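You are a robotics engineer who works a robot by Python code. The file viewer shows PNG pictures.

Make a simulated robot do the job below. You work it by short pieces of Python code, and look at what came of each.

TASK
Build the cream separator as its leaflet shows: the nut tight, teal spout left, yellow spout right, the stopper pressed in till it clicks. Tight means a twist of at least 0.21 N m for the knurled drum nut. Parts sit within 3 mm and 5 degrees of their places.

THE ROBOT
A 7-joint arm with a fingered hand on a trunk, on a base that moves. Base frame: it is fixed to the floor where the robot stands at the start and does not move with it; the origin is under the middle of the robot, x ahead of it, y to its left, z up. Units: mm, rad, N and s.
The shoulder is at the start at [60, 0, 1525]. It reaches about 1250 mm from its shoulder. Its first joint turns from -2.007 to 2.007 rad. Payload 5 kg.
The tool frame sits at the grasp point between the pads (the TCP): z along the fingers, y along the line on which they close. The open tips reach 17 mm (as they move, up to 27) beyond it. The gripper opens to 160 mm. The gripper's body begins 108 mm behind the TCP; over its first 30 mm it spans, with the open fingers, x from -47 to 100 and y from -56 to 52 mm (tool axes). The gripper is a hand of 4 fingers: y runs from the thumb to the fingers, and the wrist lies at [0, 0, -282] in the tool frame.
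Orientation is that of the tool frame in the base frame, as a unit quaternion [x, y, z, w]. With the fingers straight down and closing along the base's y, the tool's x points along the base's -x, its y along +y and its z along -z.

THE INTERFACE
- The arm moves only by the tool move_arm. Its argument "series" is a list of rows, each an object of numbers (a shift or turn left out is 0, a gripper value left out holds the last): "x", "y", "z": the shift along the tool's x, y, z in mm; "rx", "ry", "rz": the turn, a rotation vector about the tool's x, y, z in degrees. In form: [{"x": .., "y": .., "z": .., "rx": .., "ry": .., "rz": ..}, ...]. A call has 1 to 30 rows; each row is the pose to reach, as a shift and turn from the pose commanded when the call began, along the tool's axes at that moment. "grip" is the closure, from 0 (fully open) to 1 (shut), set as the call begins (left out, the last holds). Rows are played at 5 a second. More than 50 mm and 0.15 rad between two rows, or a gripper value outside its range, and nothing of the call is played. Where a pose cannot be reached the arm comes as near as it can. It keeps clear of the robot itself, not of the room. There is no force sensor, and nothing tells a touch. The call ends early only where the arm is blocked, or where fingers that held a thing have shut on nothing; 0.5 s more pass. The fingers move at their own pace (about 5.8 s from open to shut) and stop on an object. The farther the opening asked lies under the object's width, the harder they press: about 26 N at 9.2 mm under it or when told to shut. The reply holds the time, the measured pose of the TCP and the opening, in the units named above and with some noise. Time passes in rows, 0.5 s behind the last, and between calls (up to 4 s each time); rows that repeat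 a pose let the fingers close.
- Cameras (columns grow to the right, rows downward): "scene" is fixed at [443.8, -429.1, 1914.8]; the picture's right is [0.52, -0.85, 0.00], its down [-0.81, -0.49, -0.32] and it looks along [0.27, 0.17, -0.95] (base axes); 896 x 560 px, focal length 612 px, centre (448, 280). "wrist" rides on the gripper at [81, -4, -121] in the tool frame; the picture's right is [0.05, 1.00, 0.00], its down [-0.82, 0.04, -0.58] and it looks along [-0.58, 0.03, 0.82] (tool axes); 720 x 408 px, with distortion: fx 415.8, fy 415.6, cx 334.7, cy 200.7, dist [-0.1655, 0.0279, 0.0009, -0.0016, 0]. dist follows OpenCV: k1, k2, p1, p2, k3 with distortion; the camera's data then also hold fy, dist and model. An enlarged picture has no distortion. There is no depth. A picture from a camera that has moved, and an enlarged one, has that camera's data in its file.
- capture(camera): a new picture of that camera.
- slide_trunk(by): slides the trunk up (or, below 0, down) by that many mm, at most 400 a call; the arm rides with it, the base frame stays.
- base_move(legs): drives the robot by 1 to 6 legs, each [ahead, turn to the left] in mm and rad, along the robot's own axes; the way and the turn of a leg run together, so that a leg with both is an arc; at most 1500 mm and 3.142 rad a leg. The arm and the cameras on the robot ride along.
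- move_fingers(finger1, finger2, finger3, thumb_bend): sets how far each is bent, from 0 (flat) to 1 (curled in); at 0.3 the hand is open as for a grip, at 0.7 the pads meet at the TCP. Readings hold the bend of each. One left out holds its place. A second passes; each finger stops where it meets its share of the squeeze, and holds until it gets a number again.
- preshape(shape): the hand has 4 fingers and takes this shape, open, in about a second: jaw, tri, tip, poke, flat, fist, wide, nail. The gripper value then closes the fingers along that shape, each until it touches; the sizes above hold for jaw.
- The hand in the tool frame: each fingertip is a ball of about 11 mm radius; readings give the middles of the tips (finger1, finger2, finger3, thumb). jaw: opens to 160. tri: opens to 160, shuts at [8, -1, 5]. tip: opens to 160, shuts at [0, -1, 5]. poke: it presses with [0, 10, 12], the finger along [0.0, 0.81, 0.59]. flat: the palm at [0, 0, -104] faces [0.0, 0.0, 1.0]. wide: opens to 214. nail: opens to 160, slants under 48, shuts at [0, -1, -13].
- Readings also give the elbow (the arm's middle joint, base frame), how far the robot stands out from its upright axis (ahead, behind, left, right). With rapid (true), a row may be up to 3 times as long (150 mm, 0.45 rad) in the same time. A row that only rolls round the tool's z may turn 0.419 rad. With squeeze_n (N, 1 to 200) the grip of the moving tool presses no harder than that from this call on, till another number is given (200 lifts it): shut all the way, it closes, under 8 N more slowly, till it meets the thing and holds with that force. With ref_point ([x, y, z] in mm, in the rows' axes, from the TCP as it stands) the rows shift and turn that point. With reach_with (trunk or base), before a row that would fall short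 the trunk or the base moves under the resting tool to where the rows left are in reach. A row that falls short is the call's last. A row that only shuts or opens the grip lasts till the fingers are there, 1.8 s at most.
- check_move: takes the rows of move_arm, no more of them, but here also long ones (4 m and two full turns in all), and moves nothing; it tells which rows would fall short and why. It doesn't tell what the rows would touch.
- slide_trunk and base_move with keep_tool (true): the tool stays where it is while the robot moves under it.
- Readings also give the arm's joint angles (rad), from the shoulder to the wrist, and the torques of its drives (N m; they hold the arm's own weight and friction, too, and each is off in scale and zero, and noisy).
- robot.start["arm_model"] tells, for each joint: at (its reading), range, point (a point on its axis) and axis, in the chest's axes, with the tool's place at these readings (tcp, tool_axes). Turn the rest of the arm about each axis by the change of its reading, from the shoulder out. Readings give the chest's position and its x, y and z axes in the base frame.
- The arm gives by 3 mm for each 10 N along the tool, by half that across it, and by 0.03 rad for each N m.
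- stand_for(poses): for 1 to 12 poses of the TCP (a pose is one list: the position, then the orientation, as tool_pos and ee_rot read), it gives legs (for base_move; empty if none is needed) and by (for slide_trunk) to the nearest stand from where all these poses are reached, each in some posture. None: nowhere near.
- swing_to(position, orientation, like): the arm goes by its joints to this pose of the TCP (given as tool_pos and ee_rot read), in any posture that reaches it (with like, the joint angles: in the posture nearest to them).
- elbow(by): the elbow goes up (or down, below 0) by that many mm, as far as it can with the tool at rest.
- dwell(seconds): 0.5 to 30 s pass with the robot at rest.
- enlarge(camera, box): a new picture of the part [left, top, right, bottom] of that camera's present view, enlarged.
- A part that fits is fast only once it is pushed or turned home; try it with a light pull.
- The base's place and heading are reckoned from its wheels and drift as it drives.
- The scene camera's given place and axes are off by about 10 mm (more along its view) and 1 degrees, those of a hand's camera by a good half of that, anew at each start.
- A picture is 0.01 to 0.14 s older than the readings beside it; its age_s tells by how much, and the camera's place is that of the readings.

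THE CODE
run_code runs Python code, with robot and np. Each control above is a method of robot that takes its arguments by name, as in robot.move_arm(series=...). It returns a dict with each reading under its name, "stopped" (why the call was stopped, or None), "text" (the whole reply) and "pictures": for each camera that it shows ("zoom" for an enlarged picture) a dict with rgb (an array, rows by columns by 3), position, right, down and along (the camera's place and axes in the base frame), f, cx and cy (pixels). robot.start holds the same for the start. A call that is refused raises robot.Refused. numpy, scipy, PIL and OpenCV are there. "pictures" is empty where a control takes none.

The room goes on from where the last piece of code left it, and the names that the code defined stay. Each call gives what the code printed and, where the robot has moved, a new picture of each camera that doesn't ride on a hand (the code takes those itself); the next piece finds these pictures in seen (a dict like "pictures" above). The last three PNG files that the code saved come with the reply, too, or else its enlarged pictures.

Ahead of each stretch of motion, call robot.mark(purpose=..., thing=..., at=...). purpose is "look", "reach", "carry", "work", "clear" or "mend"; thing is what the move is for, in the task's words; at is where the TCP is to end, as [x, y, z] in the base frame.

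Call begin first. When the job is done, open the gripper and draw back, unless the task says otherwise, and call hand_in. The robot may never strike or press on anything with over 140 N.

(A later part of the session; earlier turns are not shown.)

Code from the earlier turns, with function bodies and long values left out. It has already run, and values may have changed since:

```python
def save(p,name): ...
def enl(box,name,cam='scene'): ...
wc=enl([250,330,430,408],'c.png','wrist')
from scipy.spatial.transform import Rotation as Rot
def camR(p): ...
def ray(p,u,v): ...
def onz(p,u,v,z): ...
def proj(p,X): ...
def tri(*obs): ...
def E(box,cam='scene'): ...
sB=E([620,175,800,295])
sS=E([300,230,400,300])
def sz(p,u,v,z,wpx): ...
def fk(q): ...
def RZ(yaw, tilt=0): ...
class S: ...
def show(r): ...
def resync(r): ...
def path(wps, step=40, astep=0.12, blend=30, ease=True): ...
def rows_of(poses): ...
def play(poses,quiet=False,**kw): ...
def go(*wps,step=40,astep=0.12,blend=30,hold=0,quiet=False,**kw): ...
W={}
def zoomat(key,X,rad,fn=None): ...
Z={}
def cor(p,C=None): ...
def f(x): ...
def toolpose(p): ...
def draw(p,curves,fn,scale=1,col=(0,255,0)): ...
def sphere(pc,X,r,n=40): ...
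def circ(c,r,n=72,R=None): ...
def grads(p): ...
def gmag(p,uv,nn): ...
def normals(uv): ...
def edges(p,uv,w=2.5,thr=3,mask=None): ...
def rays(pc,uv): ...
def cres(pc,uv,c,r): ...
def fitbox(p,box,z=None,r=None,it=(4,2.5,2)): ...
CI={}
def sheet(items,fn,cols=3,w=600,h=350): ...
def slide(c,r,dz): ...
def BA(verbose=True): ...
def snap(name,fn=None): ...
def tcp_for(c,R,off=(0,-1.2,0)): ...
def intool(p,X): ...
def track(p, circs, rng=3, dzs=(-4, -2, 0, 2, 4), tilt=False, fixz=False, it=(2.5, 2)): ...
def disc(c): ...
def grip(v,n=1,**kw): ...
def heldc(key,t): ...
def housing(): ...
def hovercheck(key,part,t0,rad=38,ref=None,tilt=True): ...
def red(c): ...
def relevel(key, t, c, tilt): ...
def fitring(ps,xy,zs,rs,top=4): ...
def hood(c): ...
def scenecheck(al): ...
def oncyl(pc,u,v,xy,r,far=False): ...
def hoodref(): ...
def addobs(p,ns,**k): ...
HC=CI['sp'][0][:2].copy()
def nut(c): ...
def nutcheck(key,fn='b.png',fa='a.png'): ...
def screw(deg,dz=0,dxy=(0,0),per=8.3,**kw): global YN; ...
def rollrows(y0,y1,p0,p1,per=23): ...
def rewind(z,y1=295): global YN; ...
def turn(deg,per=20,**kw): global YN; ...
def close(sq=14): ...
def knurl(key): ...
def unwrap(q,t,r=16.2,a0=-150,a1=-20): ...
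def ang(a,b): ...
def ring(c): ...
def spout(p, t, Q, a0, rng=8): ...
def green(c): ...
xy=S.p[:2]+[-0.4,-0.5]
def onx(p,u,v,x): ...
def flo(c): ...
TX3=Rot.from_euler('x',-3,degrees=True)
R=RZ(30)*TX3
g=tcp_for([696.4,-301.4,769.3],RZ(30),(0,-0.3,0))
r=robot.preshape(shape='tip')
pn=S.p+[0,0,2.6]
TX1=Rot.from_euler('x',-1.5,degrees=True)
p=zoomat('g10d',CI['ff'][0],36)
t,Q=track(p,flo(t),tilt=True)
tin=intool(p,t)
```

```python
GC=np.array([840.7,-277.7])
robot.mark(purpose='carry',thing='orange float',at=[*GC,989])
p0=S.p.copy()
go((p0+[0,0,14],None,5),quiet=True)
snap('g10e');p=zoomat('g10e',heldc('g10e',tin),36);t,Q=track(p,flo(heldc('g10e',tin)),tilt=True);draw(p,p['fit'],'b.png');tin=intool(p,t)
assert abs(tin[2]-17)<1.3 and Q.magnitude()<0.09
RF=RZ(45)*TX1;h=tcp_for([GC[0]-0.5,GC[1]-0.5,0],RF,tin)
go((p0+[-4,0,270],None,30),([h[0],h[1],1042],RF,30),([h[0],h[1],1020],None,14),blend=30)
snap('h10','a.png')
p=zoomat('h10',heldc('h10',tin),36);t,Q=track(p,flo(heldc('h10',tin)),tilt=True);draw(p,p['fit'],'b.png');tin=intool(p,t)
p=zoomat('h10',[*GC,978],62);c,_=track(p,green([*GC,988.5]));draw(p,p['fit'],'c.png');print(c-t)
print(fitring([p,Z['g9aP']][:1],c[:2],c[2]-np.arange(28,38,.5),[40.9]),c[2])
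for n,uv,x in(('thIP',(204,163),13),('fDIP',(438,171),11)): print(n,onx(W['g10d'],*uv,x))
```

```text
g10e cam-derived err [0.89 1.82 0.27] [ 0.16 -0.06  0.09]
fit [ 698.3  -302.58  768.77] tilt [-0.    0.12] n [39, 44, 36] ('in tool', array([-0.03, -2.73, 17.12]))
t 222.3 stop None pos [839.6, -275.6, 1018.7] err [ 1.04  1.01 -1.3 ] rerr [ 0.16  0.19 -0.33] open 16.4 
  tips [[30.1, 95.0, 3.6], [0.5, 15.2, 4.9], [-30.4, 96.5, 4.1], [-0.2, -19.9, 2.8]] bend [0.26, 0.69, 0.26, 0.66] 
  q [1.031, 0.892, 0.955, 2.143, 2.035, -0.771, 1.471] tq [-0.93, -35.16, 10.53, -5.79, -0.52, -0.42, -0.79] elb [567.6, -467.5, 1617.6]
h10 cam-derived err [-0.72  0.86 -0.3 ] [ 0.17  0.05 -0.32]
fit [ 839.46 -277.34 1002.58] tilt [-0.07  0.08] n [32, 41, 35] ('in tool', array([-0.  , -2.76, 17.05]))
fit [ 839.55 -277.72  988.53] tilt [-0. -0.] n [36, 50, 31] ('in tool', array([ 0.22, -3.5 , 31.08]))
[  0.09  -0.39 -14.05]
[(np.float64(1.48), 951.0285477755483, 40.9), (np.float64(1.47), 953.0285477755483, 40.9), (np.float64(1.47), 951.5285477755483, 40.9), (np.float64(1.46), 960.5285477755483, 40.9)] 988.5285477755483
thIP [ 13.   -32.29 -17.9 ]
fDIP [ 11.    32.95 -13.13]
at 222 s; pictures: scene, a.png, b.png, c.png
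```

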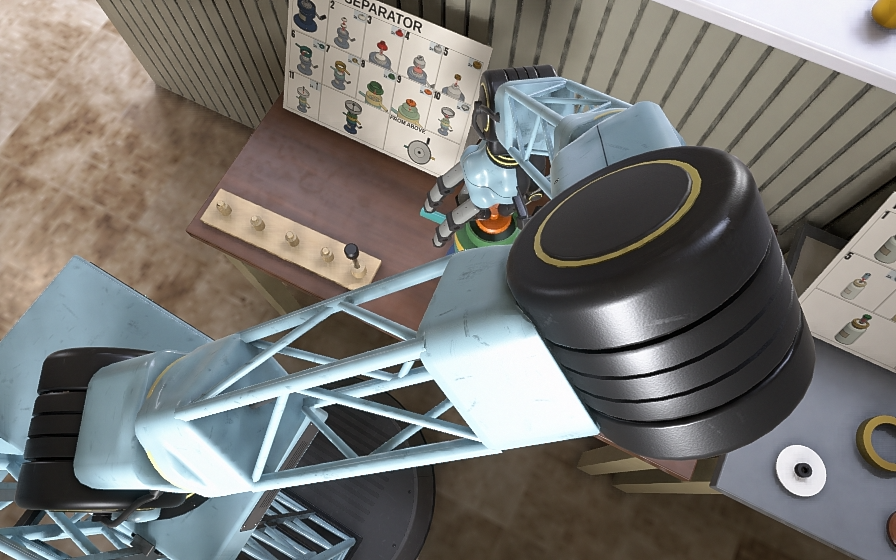

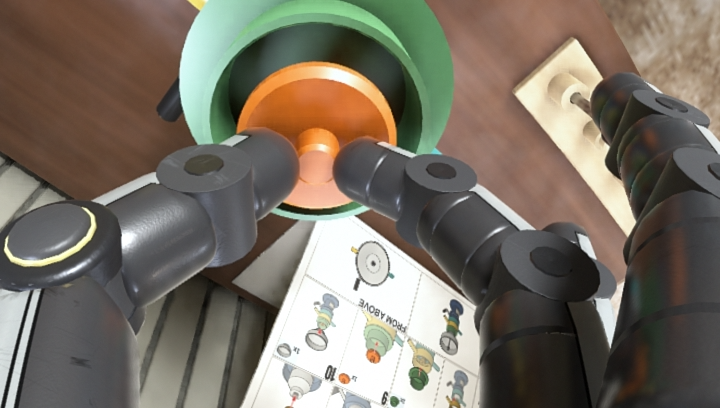

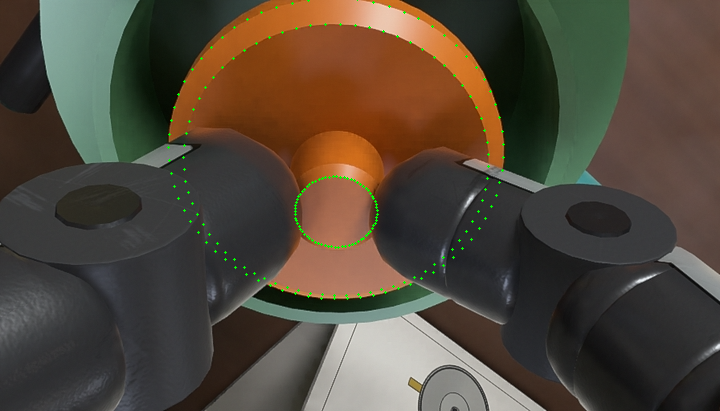

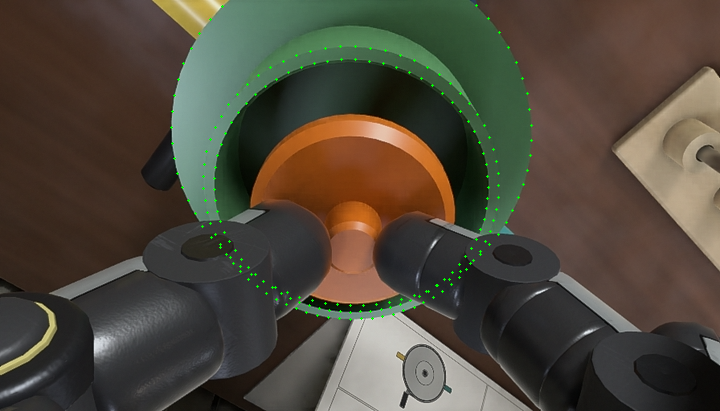

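```python
xy=S.p[:2]+[0.1,-0.4];z0=S.p[2]
go(([*xy,z0-22],None,11),([*xy,z0-32.3],None,5),blend=0)
snap('h10b')
p=zoomat('h10b',heldc('h10b',tin),36);t,Q=track(p,flo(heldc('h10b',tin)),tilt=True)
p=zoomat('h10b',[*GC,978],62);c,_=track(p,green([*GC,988.5]));save(p,'c.png');print(c-t)
assert np.linalg.norm((c-t)[:2])<1.6
robot.mark(purpose='clear',thing='orange float',at=[*xy,1030])
r=robot.move_fingers(finger2=0.672,thumb_bend=0.635);show(r)
snap('h10c','a.png')
p=zoomat('h10c',[*GC,978],62);c,_=track(p,green([*GC,988.5]))
p=zoomat('h10c',[*GC,968],36);t,Q=track(p,flo([*GC,965.5]),rng=4);draw(p,p['fit'],'b.png');print(c-t)
```

```text
t 223.8 stop None pos [839.2, -275.9, 986.6] err [ 0.54  1.11 -1.1 ] rerr [ 0.16  0.19 -0.33] open 16.4 
  tips [[30.1, 95.0, 3.6], [0.5, 15.2, 4.9], [-30.4, 96.5, 4.1], [-0.2, -19.9, 2.8]] bend [0.26, 0.69, 0.26, 0.66] 
  q [0.991, 0.932, 0.894, 2.136, 1.974, -0.733, 1.515] tq [-1.91, -36.15, 10.61, -5.12, -0.53, -0.37, -0.84] elb [587.8, -470.0, 1599.8]
h10b cam-derived err [ 1.75 -0.26  0.57] [ 0.2   0.12 -0.43]
fit [ 842.   -278.85  971.13] tilt [-0.05  0.12] n [34, 47, 39] ('in tool', array([-0.  , -2.76, 17.06]))
fit [ 842.03 -278.85  989.6 ] tilt [-0. -0.] n [44, 38, 34] ('in tool', array([-0.04, -2.23, -1.4 ]))
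[ 0.03 -0.   18.47]
t 225.1 stop None pos [839.3, -275.7, 987.0] err [ 0.64  1.31 -0.7 ] rerr [ 0.05  0.15 -0.33] open 109.9 
  tips [[30.1, 93.2, 4.8], [-0.4, 16.3, 5.7], [-30.1, 94.7, 5.0], [-0.6, -26.6, 4.2]] bend [0.27, 0.67, 0.27, 0.63] 
  q [0.991, 0.93, 0.894, 2.136, 1.972, -0.731, 1.515] tq [-1.33, -35.85, 10.05, -5.4, -0.53, -0.43, -0.85] elb [587.8, -470.0, 1599.8]
h10c cam-derived err [ 1.94 -0.17  1.  ] [ 0.19  0.06 -0.41]
fit [ 842.08 -278.9   989.65] tilt [-0. -0.] n [45, 35, 26] ('in tool', array([ 0.16, -2.23, -1.02]))
fit [ 842.3  -279.    968.83] tilt [-0.  0.] n [45, 69, 40] ('in tool', array([ 0.1 , -3.06, 19.79]))
[-0.22  0.1  20.82]
at 225 s; pictures: scene, c.png, a.png, b.png
```

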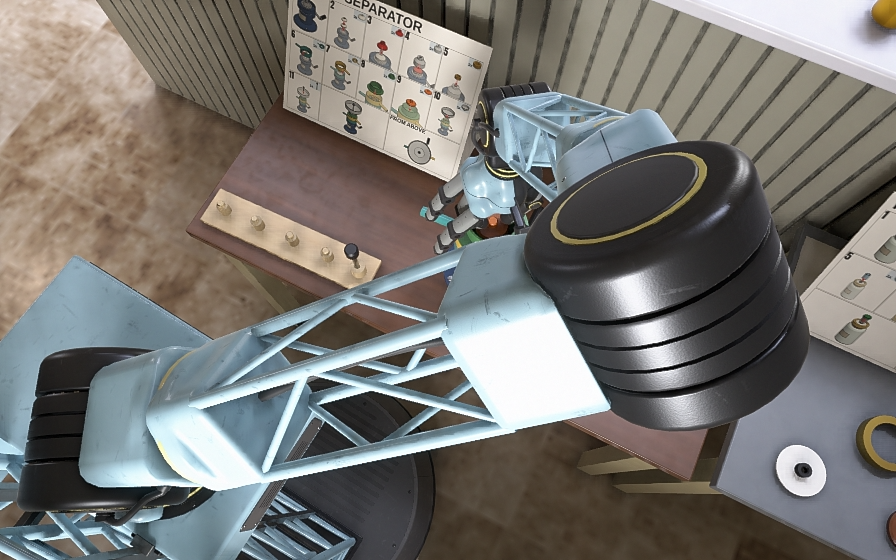

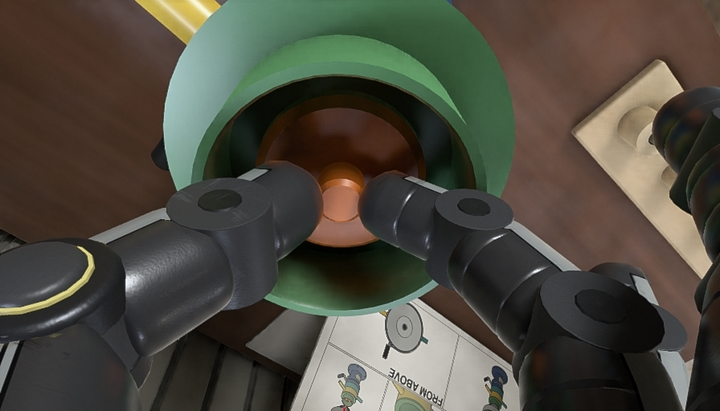

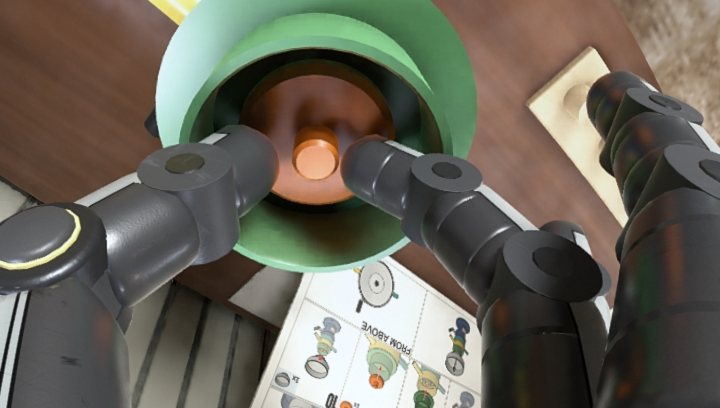

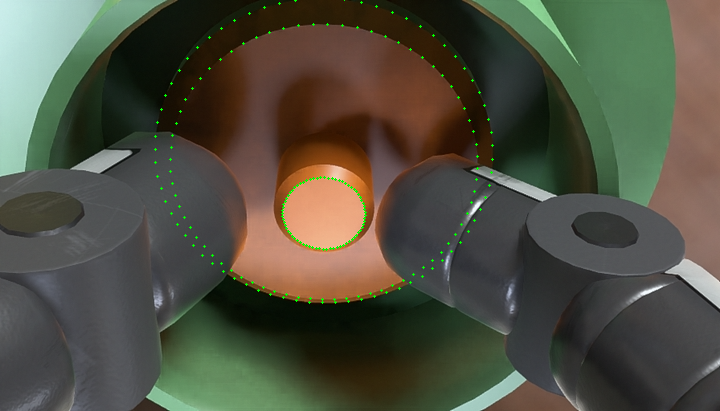

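```python
print('wall/cone edge',fitring([sB,Z['p2B']],CI['bo'][0][:2],np.arange(795,820,1),np.arange(94,100,.5),3))
print('boss',fitring([sB,Z['p2B']],CI['bo'][0][:2],np.arange(765,775,.5),np.arange(12,14,.25),2),fitring([sB,Z['p2B']],CI['bo'][0][:2],np.arange(765,775,.5),np.arange(4,11,.25),4))
def boss(c): c=np.array(c,float);return [(c,13.02),(c-[0,0,18],42.0)]
RB=RZ(35);g=tcp_for([1087.2,-610.2,770.8],RB,(0,-0.8,0))
wp=[([*xy,1035],RZ(45),18),([950,-425,1020],RZ(40),40),(g+[-6,6,125],RB,40),(g+[0,0,40],RB,25)]
print(robot.check_move(series=rows_of([(np.array(w[0]),w[1]) for w in wp]+[(g,RB)]))['text'])
go(([*xy,1040],RZ(45),16),([890,-345,1035],RZ(43),30),blend=20,quiet=True)
robot.mark(purpose='reach',thing='milk bowl',at=g.tolist())
r=robot.move_fingers(finger1=0.7,finger3=0.7,finger2=0.595,thumb_bend=0.595);show(r)
snap('b0','a.png')
p=zoomat('b0',[*GC,978],62);c,_=track(p,green([*GC,988.5]));f1=p['fit'];t,Q=track(p,flo([*GC,967.6]));draw(p,p['fit']+f1,'b.png');print(c-t)
```

```text
wall/cone edge [(np.float64(3.01), 797.0, 96.0), (np.float64(2.97), 797.0, 96.5), (np.float64(2.95), 796.0, 96.5)]
boss [(np.float64(2.18), 769.5, 13.0), (np.float64(2.14), 769.0, 12.75)] [(np.float64(4.04), 769.5, 8.75), (np.float64(4.02), 769.0, 9.0), (np.float64(4.01), 769.5, 9.0), (np.float64(4.0), 770.0, 8.5)]
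every row is in reach
fingertips at the last pose, as now bent (base frame): [[1009.0, -549.0, 765.0], [1078.0, -596.0, 764.0], [1057.0, -514.0, 765.0], [1102.0, -630.0, 766.0]]
t 228.5 stop None pos [890.8, -344.5, 1033.8] err [ 0.8  0.5 -1.2] rerr [-0.08  0.21  0.18] open 100.7 
  tips [[29.3, 77.0, 11.2], [-0.6, 26.3, 6.2], [-29.8, 77.0, 11.3], [-0.1, -34.3, 3.3]] bend [0.36, 0.62, 0.36, 0.59] 
  q [1.066, 0.925, 0.956, 1.979, 2.087, -0.852, 1.325] tq [-1.73, -37.2, 11.43, -7.45, -0.49, -0.45, -0.86] elb [561.8, -485.9, 1607.4]
b0 cam-derived err [ 0.27  0.43 -0.6 ] [-0.03  0.28  0.06]
fit [ 840.06 -277.88  988.3 ] tilt [-0.  0.] n [26, 30, 20] ('in tool', array([-9.02, 82.87, 46.31]))
fit [ 840.25 -278.48  967.92] tilt [-0.  0.] n [51, 64, 37] ('in tool', array([-8.83, 82.24, 66.69]))
[-0.19  0.6  20.38]
at 229 s; pictures: scene, a.png, b.png
```

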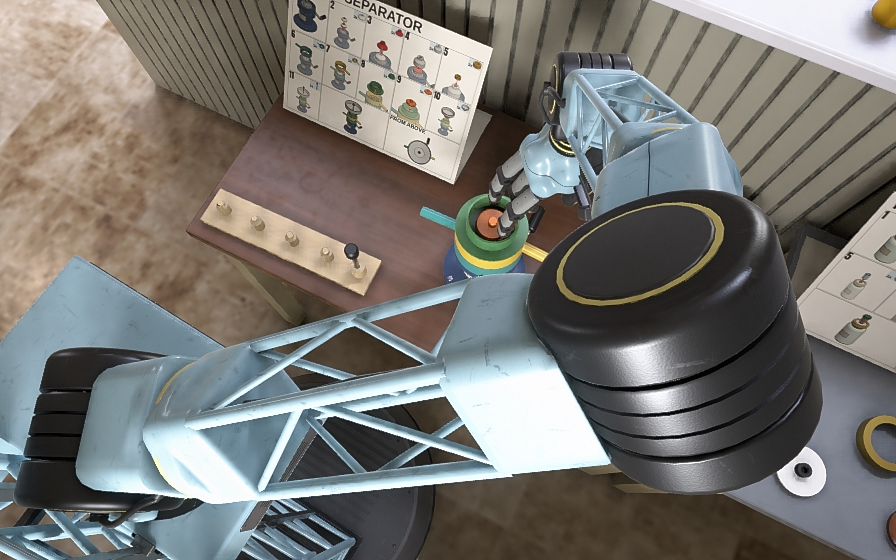

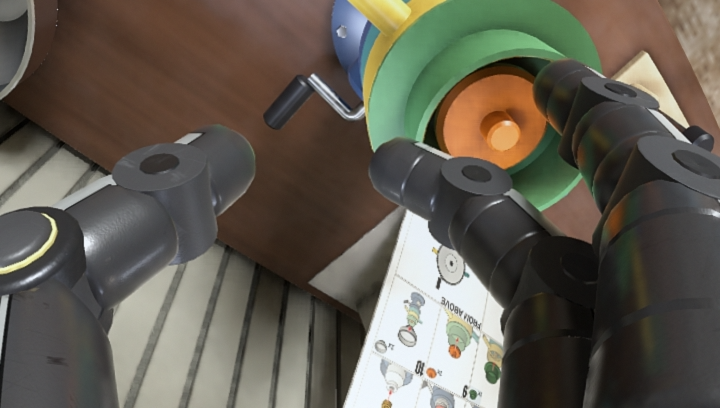

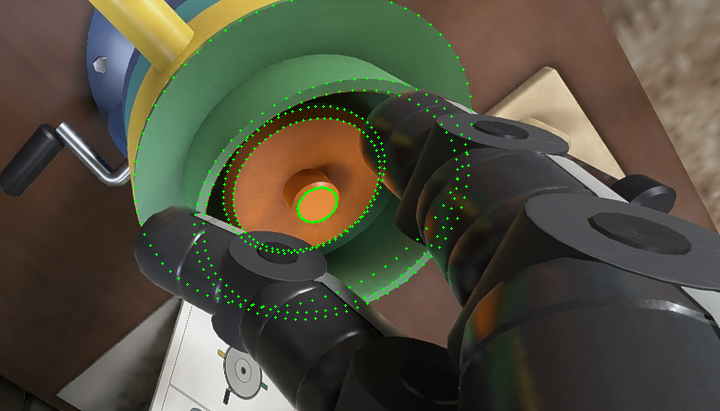

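```python
r=go(([965,-450,1005],RZ(40),35),(g+[-3,3,125],RB,32),(g+[0,0,92],RB,20),blend=30)
tips=np.array(r['fingertips'])
if max(tips[0,1],tips[2,1])<55: r=go((g+[0,0,35],RB,14))
snap('g11a','a.png')
p=zoomat('g11a',[1087.6,-609.8,757],50);t,Q=track(p,boss([1087.6,-609.8,769.6]));draw(p,p['fit'],'b.png');Z['g11aP']=p
```

```text
t 231.9 stop None pos [1086.2, -609.9, 861.5] err [-0.54 -0.36 -1.3 ] rerr [ 0.   0.  -0.2] open 45.1 
  tips [[29.3, 17.1, 10.1], [-0.2, 32.6, 5.9], [-30.0, 17.6, 10.2], [0.1, -34.1, 4.2]] bend [0.66, 0.59, 0.66, 0.59] 
  q [0.871, 1.506, 0.862, 0.852, 2.133, -1.107, 0.791] tq [-0.84, -54.84, 9.81, -8.81, -0.66, -0.42, -0.85] elb [675.8, -502.8, 1327.8]
t 233.6 stop None pos [1087.1, -609.8, 806.4] err [ 0.36 -0.26  0.6 ] rerr [ 0.   0.  -0.2] open 39.7 
  tips [[29.9, 10.9, 6.4], [-0.2, 32.6, 5.9], [-29.7, 11.7, 5.1], [0.1, -34.1, 4.2]] bend [0.7, 0.59, 0.7, 0.59] 
  q [0.841, 1.595, 0.853, 0.766, 2.119, -1.077, 0.761] tq [-1.53, -55.08, 8.95, -8.34, -0.61, -0.39, -0.84] elb [684.8, -491.1, 1285.6]
g11a cam-derived err [-1.37 -0.24 -0.6 ] [ 0.1  -0.18 -0.2 ]
fit [1086.25 -609.71  769.36] tilt [-0. -0.] n [62, 46] ('in tool', array([-0.63, -0.42, 35.84]))
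at 234 s; pictures: scene, a.png, b.png
```

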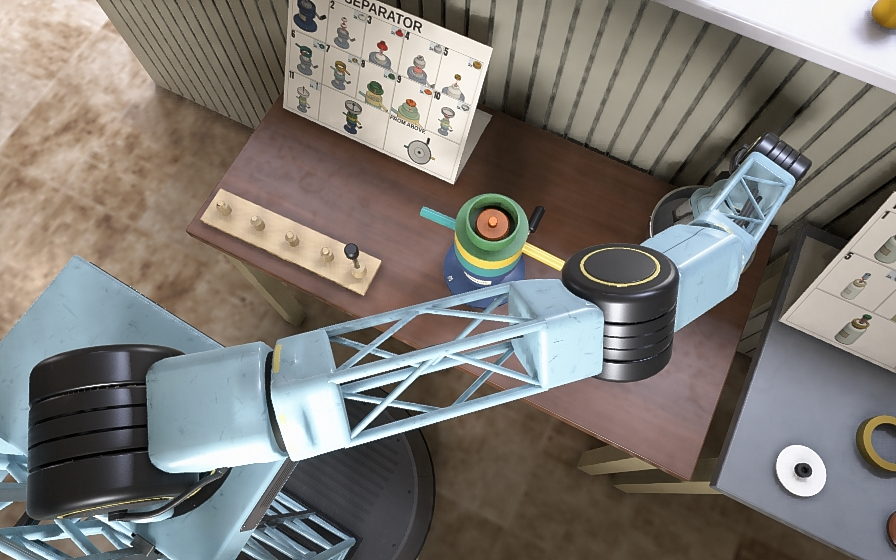

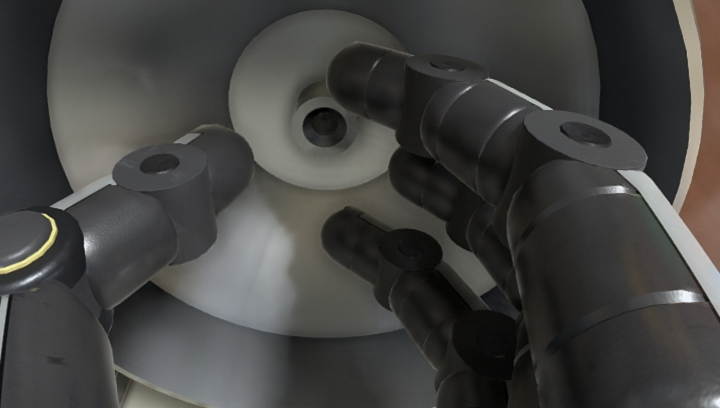

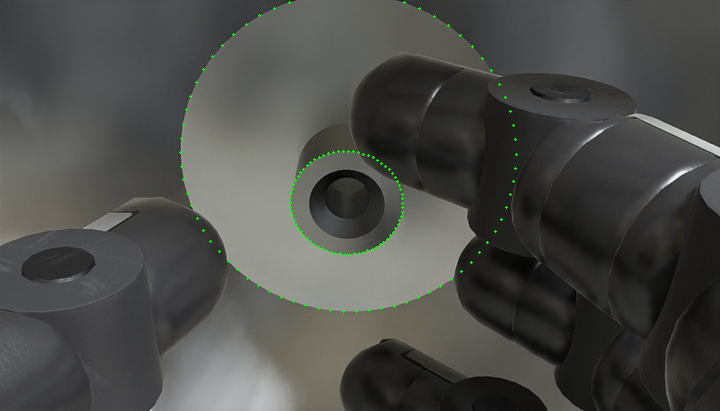

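```python
print('hole',fitring([p],t[:2],t[2]-np.arange(0,26,.5),np.arange(4.5,9.5,.25),6),t[2])
pn=S.p+S.R.apply(intool(p,t)-[0.0,-0.6,0.8])
go((pn+[0,0,7],None,14),(pn,None,6),blend=0,quiet=True,squeeze_n=24)
snap('g11b');p=zoomat('g11b',[1087.6,-609.8,757],50);t,Q=track(p,boss(t));tin=intool(p,t)
assert abs(tin[0])<1.2 and abs(tin[2]-0.8)<1.2
r=robot.move_fingers(finger2=0.74,thumb_bend=0.74);show(r)
snap('g11c','a.png');p=zoomat('g11c',[1087.6,-609.8,757],50);t,Q=track(p,boss(t),tilt=True);tin=intool(p,t);draw(p,p['fit'],'b.png')
```

```text
hole [(np.float64(4.39), 769.3588630176839, 8.75), (np.float64(4.2), 768.8588630176839, 8.75), (np.float64(4.12), 769.3588630176839, 9.0), (np.float64(4.07), 769.3588630176839, 8.5), (np.float64(3.85), 768.8588630176839, 9.0), (np.float64(3.55), 765.8588630176839, 5.25)] 769.3588630176839
g11b cam-derived err [ 1.56  0.84 -0.64] [ 0.12 -0.19 -0.24]
fit [1088.23 -609.21  769.29] tilt [-0. -0.] n [69, 41] ('in tool', array([ 0.99, -0.55,  0.83]))
t 236.1 stop None pos [1088.9, -608.8, 771.4] err [1.74 0.24 0.64] rerr [ 0.14 -0.07 -0.2 ] open 24.9 
  tips [[29.9, 10.9, 6.4], [-0.2, 25.8, 6.6], [-29.7, 11.7, 5.1], [-0.9, -16.1, 5.4]] bend [0.7, 0.62, 0.7, 0.69] 
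  q [0.813, 1.656, 0.855, 0.686, 2.115, -1.07, 0.73] tq [-2.23, -52.52, 8.34, -7.59, -0.24, -0.82, -0.93] elb [692.1, -477.0, 1254.6]
g11c cam-derived err [1.13 0.69 1.27] [ 0.11 -0.21 -0.27]
fit [1089.21 -604.92  765.16] tilt [0.06 0.88] n [20, 10] ('in tool', array([-2.68,  2.3 ,  6.88]))
at 236 s; pictures: scene, a.png, b.png
```

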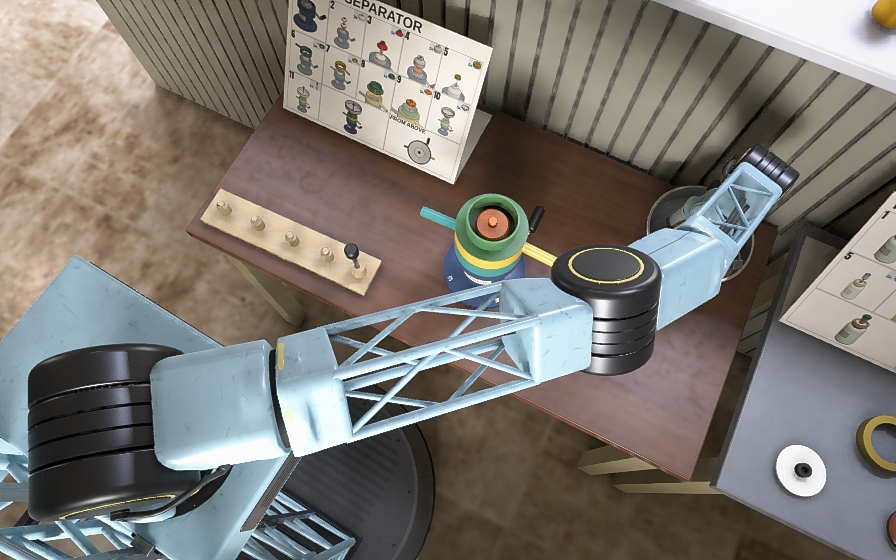

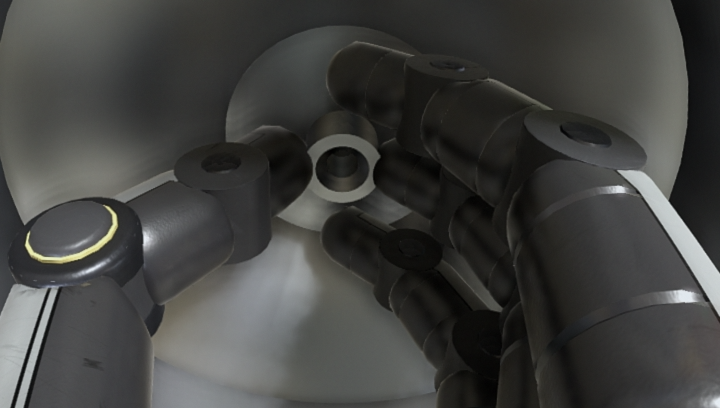

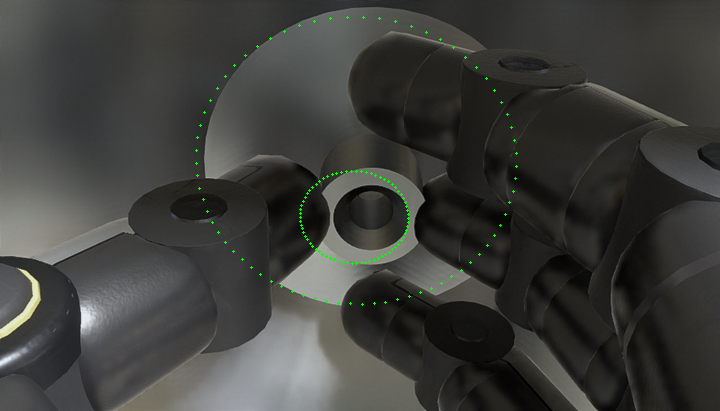

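```python
def bowl(c): c=np.array(c,float);return [(c,13.02),(c,8.8),(c-[0,0,18],42.0),(c+[0,0,27.4],96.2)]
def bowlfit(key,t0,fn='b.png'):
    p=zoomat(key,heldc(key,np.array(t0)+[0,0,5]),50);t,Q=track(p,bowl(heldc(key,t0))[:3],tilt=True,rng=5,it=(5,3,2));draw(p,p['fit'],fn);return t,Q,intool(p,t)
t,Q,tin=bowlfit('g11c',[1,6,1])
p=zoomat('scene',CI['bo'][0],120);t2,_=track(p,[(CI['bo'][0]+[-4,6,0],101.58),(CI['bi'][0]+[-4,6,0],96.38)],rng=7,fixz=True,dzs=(0,));draw(p,p['fit'],'c.png')
```

```text
fit [1084.21 -603.66  770.01] tilt [-0.22 -0.13] n [51, 72, 28] ('in tool', array([0.69, 6.18, 2.02]))
fit [1084.   -604.75  838.08] tilt [0. 0.] n [33, 41]
at 236 s; pictures: b.png, c.png
```

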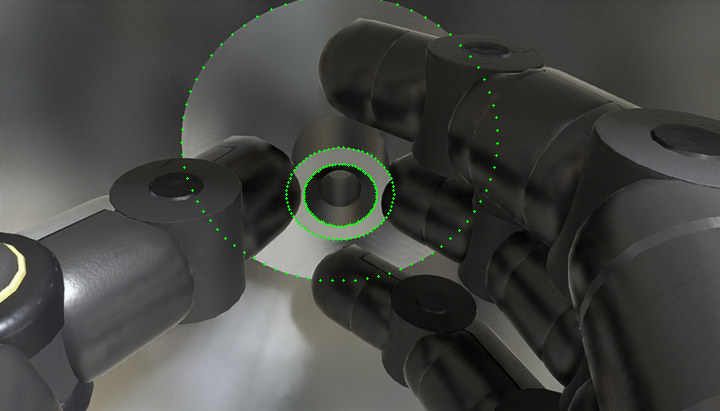

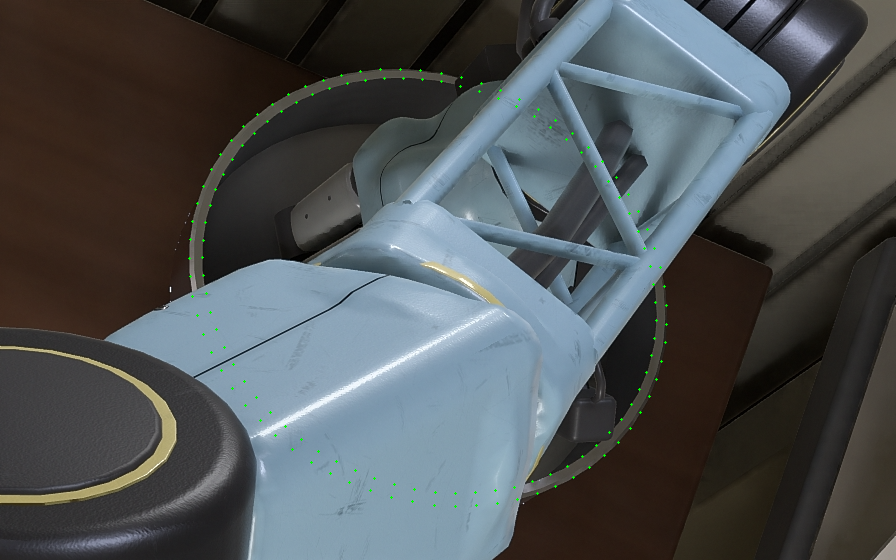

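```python
robot.mark(purpose='carry',thing='milk bowl',at=[*GC,1012])
p0=S.p.copy()
go((p0+[0,0,14],None,4))
snap('g11d','a.png');t,Q,tin=bowlfit('g11d',tin)
```

```text
t 237.5 stop None pos [1088.5, -609.2, 783.6] err [ 1.34 -0.16 -1.16] rerr [-0.07 -0.14 -0.2 ] open 24.6 
  tips [[29.9, 10.9, 6.4], [-0.5, 27.5, 7.7], [-29.7, 11.7, 5.1], [0.3, -13.5, 4.2]] bend [0.7, 0.61, 0.7, 0.69] 
  q [0.827, 1.63, 0.853, 0.726, 2.112, -1.068, 0.749] tq [-1.22, -57.38, 9.55, -8.95, -0.45, -0.56, -0.9] elb [688.4, -482.5, 1266.4]
g11d cam-derived err [ 0.44  0.71 -1.48] [-0.02 -0.18 -0.36]
fit [1082.66 -602.33  780.25] tilt [-5.09 -2.71] n [46, 72, 28] ('in tool', array([0.66, 7.75, 3.01]))
at 237 s; pictures: scene, a.png, b.png
```

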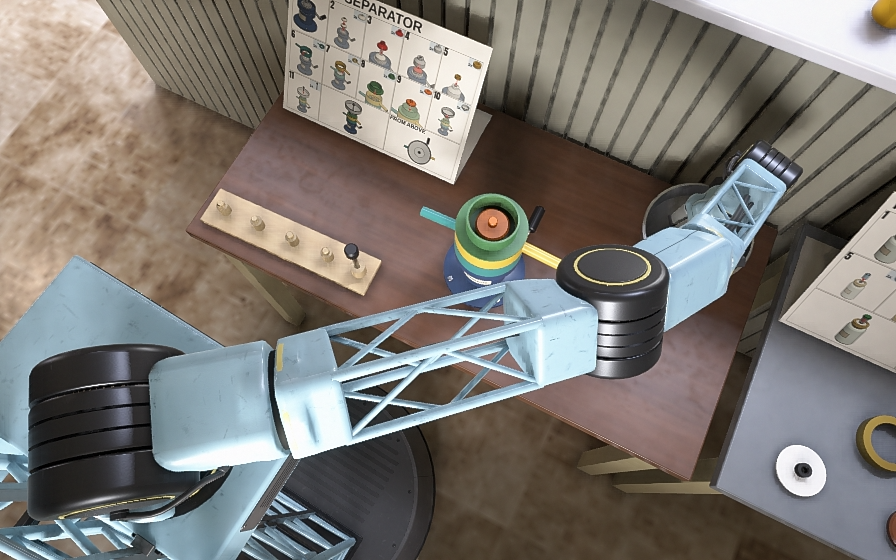

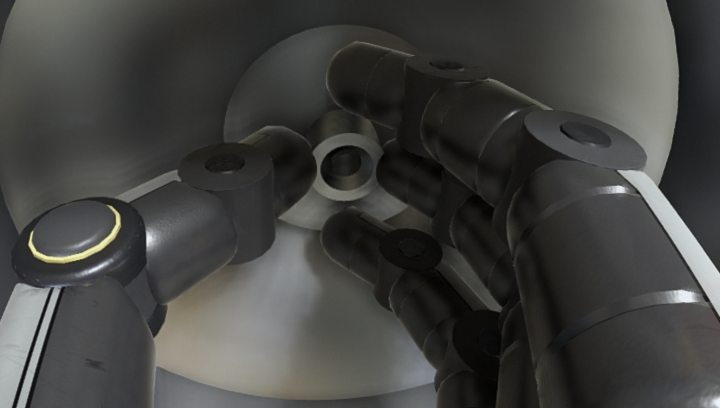

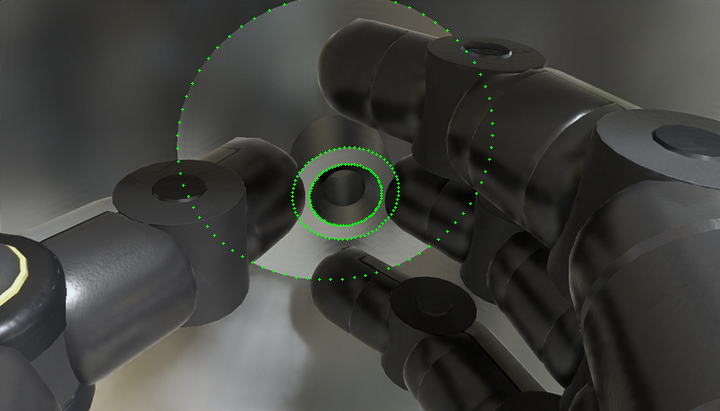

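```python
pn,Rn=relevel('g11d',t,t,[-5.0,-2.65])
go((pn+[-3,3,22],Rn,6),astep=0.03)
snap('g11e','a.png');t,Q,tin=bowlfit('g11e',tin)
```

```text
t 238.9 stop None pos [1085.0, -606.3, 805.6] err [ 0.72 -0.03 -0.39] rerr [-0.1   0.11 -0.26] open 24.6 
  tips [[29.9, 10.9, 6.4], [-0.5, 27.5, 7.7], [-29.7, 11.7, 5.1], [0.3, -13.5, 4.2]] bend [0.7, 0.61, 0.7, 0.7] 
  q [0.803, 1.653, 0.906, 0.6, 2.176, -1.211, 0.649] tq [-1.44, -57.43, 8.73, -9.23, -0.35, -0.76, -0.88] elb [699.6, -471.4, 1259.7]
g11e cam-derived err [ 0.22  0.85 -0.48] [ 0.04 -0.07 -0.28]
fit [1079.4  -599.22  803.27] tilt [ 0.2  -0.26] n [50, 72, 29] ('in tool', array([0.7 , 7.75, 3.01]))
at 239 s; pictures: scene, a.png, b.png
```

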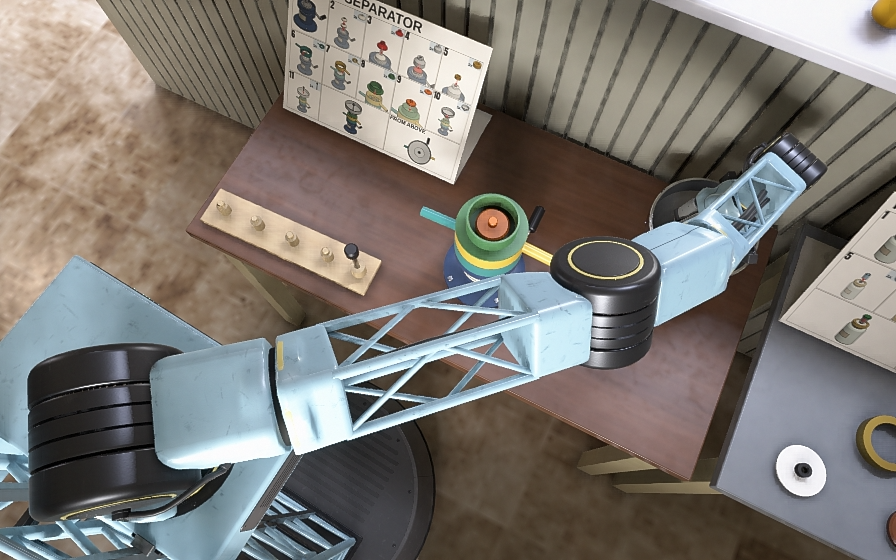

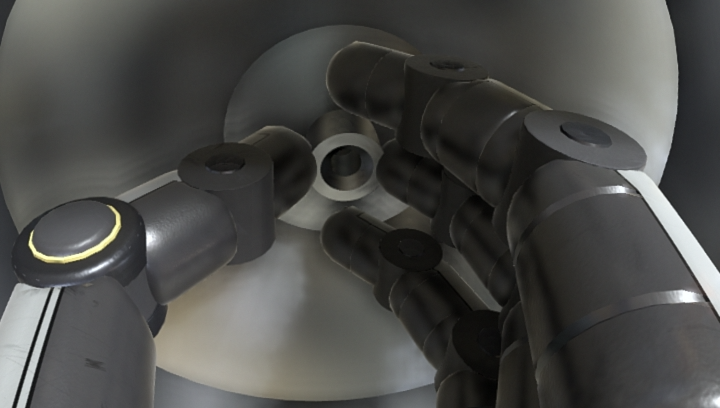

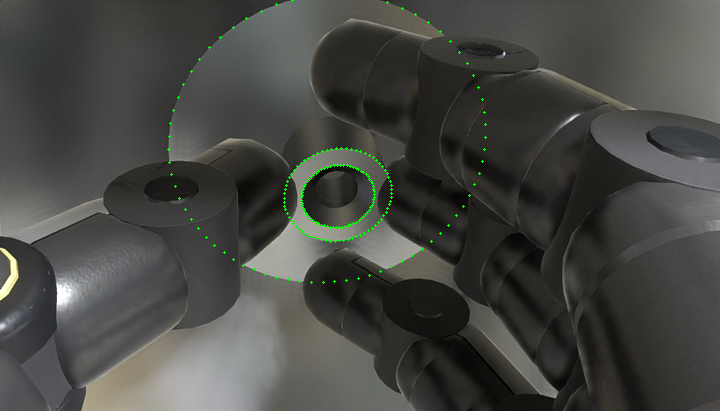

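```python
RBn=S.R;h=tcp_for([GC[0]-0.4,GC[1]-0.6,1027.5],RBn,tin)
go((S.p+[-6,6,16],None,12),([1010,-535,960],None,25),([935,-425,1050],None,25),([h[0],h[1],1050],None,22),(h,None,9),blend=45)
snap('h11','a.png');t,Q,tin=bowlfit('h11',tin)
def bowlrim(t,Q): return [(t+Q.apply([0,0,68.5]),101.58),(t+Q.apply([0,0,70]),96.38)]
p=zoomat('scene',t+[0,0,30],125);t2,_=track(p,bowlrim(t,Q),rng=3,fixz=True,dzs=(0,));draw(p,p['fit'],'c.png');print(GC-(t+Q.apply([0,0,-25]))[:2],(t+Q.apply([0,0,68.5]))-t2)
```

```text
t 244.4 stop None pos [846.8, -284.5, 1030.0] err [ 1.36 -0.02  0.26] rerr [-0.1   0.11 -0.26] open 24.5 
  tips [[29.9, 10.9, 6.4], [-0.5, 27.5, 7.7], [-29.7, 11.7, 5.1], [0.3, -13.5, 4.2]] bend [0.7, 0.61, 0.7, 0.7] 
  q [1.077, 0.918, 0.986, 2.091, 2.143, -0.812, 1.513] tq [-1.97, -37.05, 12.11, -6.74, -0.2, -0.45, -0.91] elb [553.5, -486.0, 1613.0]
h11 cam-derived err [0.99 1.94 0.17] [ 0.   -0.01 -0.33]
fit [ 841.3  -276.3  1027.69] tilt [-0.46  0.15] n [50, 70, 28] ('in tool', array([0.7 , 7.79, 3.  ]))
fit [ 840.82 -277.55 1096.19] tilt [-0.  0.] n [44, 54] 
[-0.53 -1.19] [0.67 1.8  0.  ]
at 244 s; pictures: scene, a.png, b.png, c.png
```

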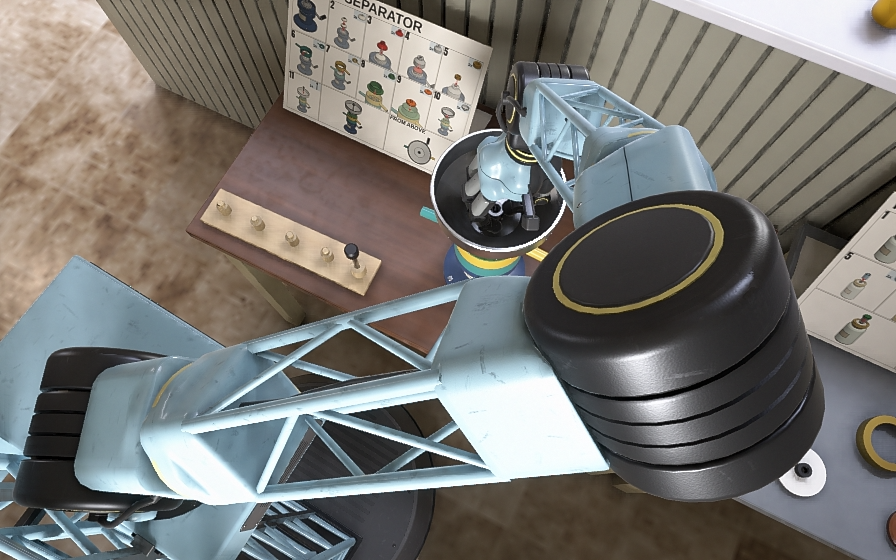

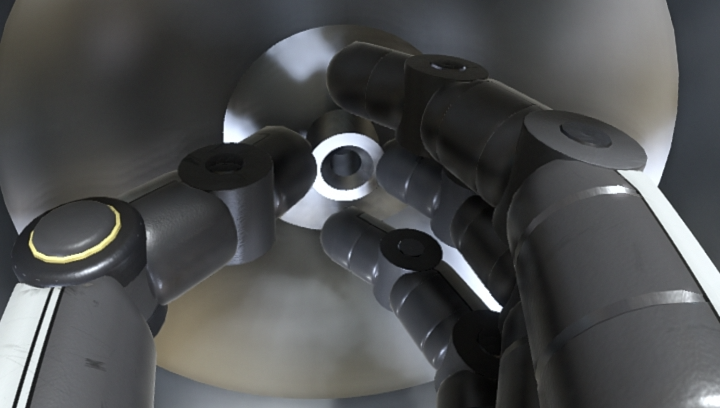

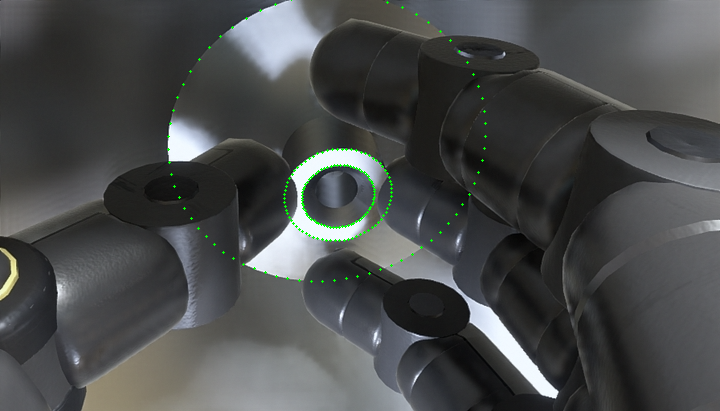

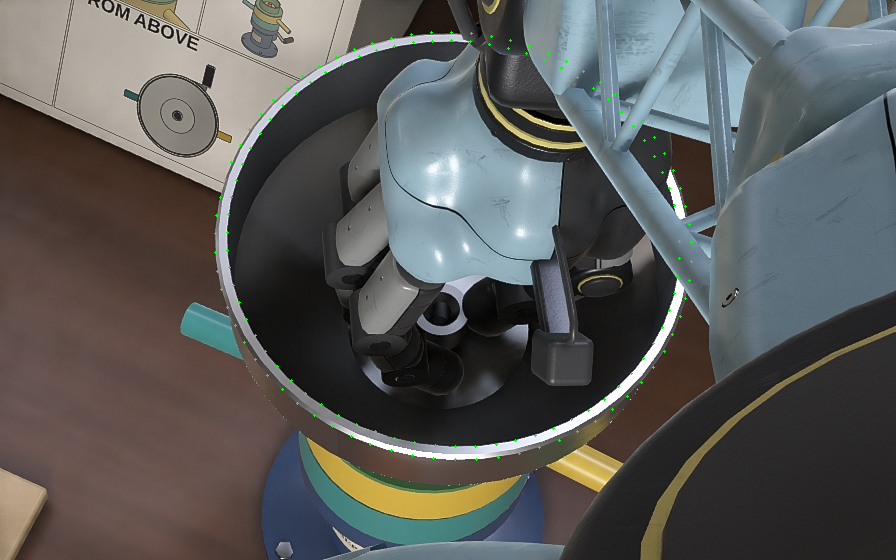

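```python
xy=S.p[:2]+[-0.1,-0.1];z0=S.p[2]
go(([*xy,z0-8],None,5),([*xy,z0-18.3],None,3),blend=0)
snap('h11b','a.png');t,Q,tin=bowlfit('h11b',tin)
p=zoomat('scene',t+[0,0,30],125);t2,_=track(p,bowlrim(t,Q),rng=3,fixz=True,dzs=(0,));draw(p,p['fit'],'c.png')
print('shoulder', oncyl(cor(wc),325,191,CI['bo'][0],44),oncyl(cor(wc),325,197,CI['bo'][0],44),oncyl(cor(wc),325,191,CI['bo'][0],46),oncyl(cor(wc),325,197,CI['bo'][0],46))
```

```text
t 246.1 stop None pos [846.1, -284.6, 1013.3] err [ 0.76 -0.02  1.86] rerr [-0.1   0.11 -0.26] open 24.5 
  tips [[29.9, 10.9, 6.4], [-0.5, 27.5, 7.7], [-29.7, 11.7, 5.1], [0.3, -13.5, 4.2]] bend [0.7, 0.61, 0.7, 0.69] 
  q [1.059, 0.935, 0.956, 2.089, 2.115, -0.789, 1.529] tq [-2.1, -35.28, 10.65, -5.7, -0.59, -0.35, -0.8] elb [564.7, -485.2, 1602.8]
h11b cam-derived err [ 1.36 -1.44  1.67] [-0.12 -0.03 -0.36]
fit [ 841.56 -279.72 1011.09] tilt [-0.19 -0.14] n [47, 71, 28] ('in tool', array([0.68, 7.87, 2.78]))
fit [ 839.92 -277.92 1079.59] tilt [-0.  0.] n [41, 54] 
shoulder [1043.61 -610.17  746.97] [1043.61 -610.13  750.34] [1041.62 -610.25  748.22] [1041.61 -610.21  751.59]
at 246 s; pictures: scene, a.png, b.png, c.png
```

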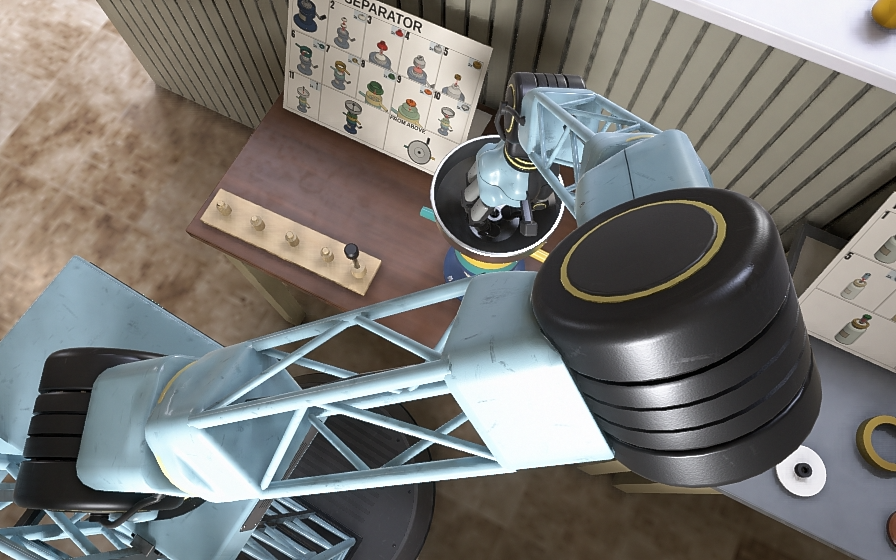

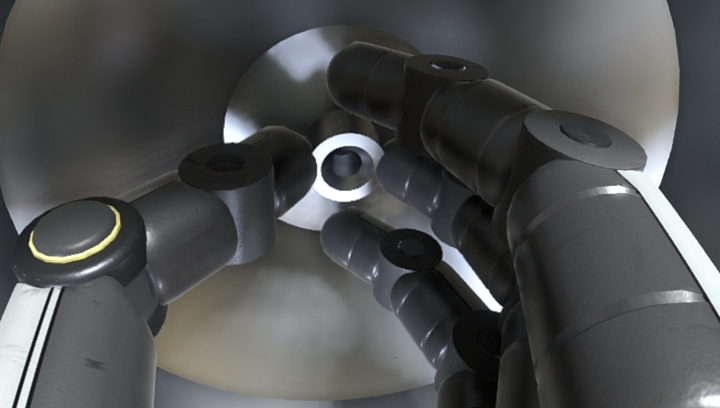

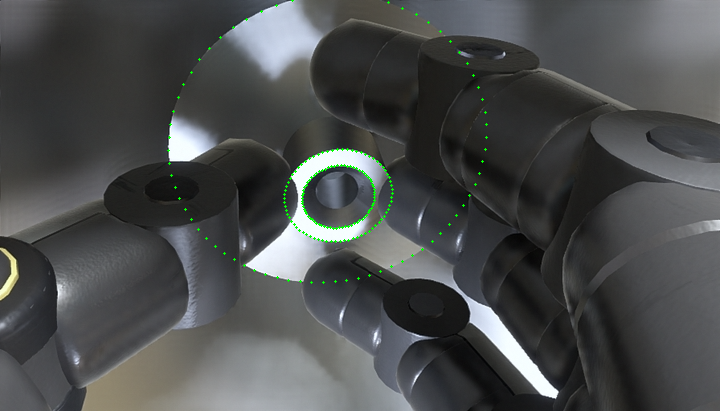

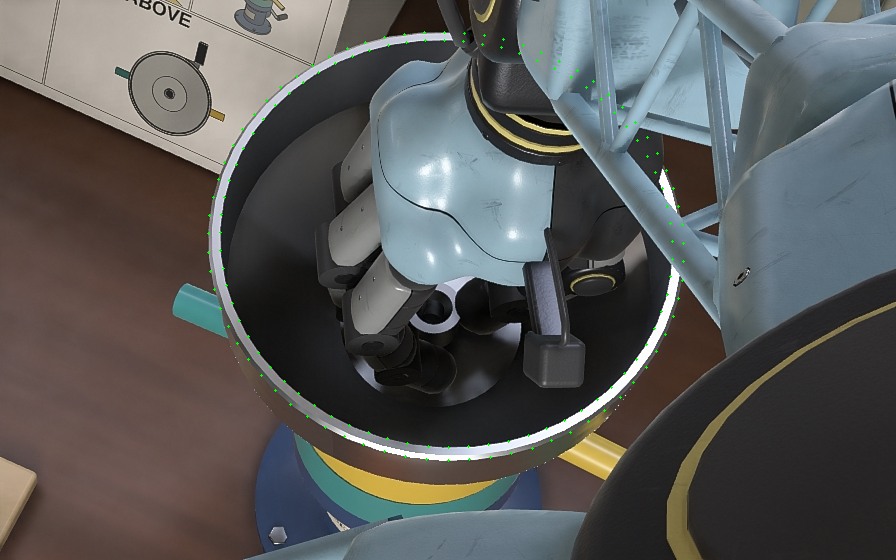

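```python
print('head edge',fitring([sS,Z['p1S'],Z['p3S']],CI['st'][0][:2],np.arange(864,871,.5),np.arange(12,14.5,.25),2))
print('head bottom',oncyl(cor(Z['p1S']),268,275,CI['st'][0],13),oncyl(cor(sS),468,239,CI['st'][0],13))
robot.mark(purpose='clear',thing='milk bowl',at=[*xy,1125])
r=robot.move_fingers(finger2=0.585,thumb_bend=0.645);show(r)
snap('h11c');t,Q,tin=bowlfit('h11c',tin)
go(([xy[0]-1,xy[1]+1,1040],None,12),([xy[0]-4,xy[1]+5,1122],RZ(35)*TX3,28),blend=0,quiet=True)
snap('h11d');p=zoomat('h11d',[*GC,1000],55);tB,QB=track(p,bowl([*GC,1010.5])[:3],tilt=True);Z['h11dB']=p;draw(p,p['fit'],'c.png')
def stopper(c): c=np.array(c,float);return [(c,10.02),(c-[0,0,3],13.0)]
RS=RZ(40)*TX3;g=tcp_for([704.2,-67.8,864],RZ(40),(0,-0.5,0))
robot.mark(purpose='reach',thing='stopper',at=g.tolist())
go(([738,-98,1118],RS,40),(g+[0,0,100],RS,38),(g+[0,0,35],RS,25),blend=30,grip=0.73)
snap('g12a','a.png')
p=zoomat('g12a',CI['st'][0],28);t,Q=track(p,stopper(CI['st'][0]));draw(p,p['fit'],'b.png')
```

```text
head edge [(np.float64(3.83), 868.0, 13.0), (np.float64(3.71), 868.5, 13.0)]
head bottom [693.52 -73.99 850.89] [694.14 -74.85 851.29]
t 247.4 stop None pos [846.2, -284.8, 1013.8] err [ 0.86 -0.22  2.36] rerr [-0.21  0.08 -0.26] open 31.3 
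  tips [[29.9, 10.9, 6.4], [-0.1, 35.1, 7.3], [-29.7, 11.7, 5.1], [0.1, -23.7, 4.3]] bend [0.7, 0.58, 0.7, 0.64] 
  q [1.058, 0.935, 0.956, 2.089, 2.115, -0.789, 1.529] tq [-1.91, -35.24, 10.7, -5.22, -0.35, -0.39, -0.78] elb [564.7, -485.2, 1602.8]
h11c cam-derived err [ 1.44 -1.58  2.14] [-0.19 -0.07 -0.36]
fit [ 841.47 -279.61 1011.18] tilt [-0.1  -0.11] n [63, 71, 30] ('in tool', array([0.67, 8.14, 3.18]))
h11d cam-derived err [-0.53  1.65  1.43] [ 0.2  -0.32  0.06]
fit [ 838.99 -277.17 1011.49] tilt [-0.18 -0.14] n [48, 51, 49] ('in tool', array([  1.79,  -4.16, 111.86]))
t 252.8 stop None pos [705.4, -67.3, 898.4] err [ 1.52  0.12 -0.6 ] rerr [0.   0.13 0.03] open 41.4 
  tips [[29.7, 125.0, -14.9], [0.5, 32.1, 6.3], [-30.3, 124.9, -15.0], [-0.1, -34.3, 2.8]] bend [0.01, 0.59, 0.01, 0.6] 
  q [0.45, 0.956, 0.635, 2.424, 1.393, -0.476, 2.62] tq [-1.12, -32.8, 7.04, 0.38, -0.5, -0.31, -0.83] elb [724.1, -304.1, 1582.6]
g12a cam-derived err [1.53 0.65 0.54] [ 0.14  0.11 -0.01]
fit [705.22 -67.08 872.42] tilt [-0.  0.] n [70, 72] ('in tool', array([ 0.35, -1.62, 27.07]))
at 253 s; pictures: scene, c.png, a.png, b.png
```

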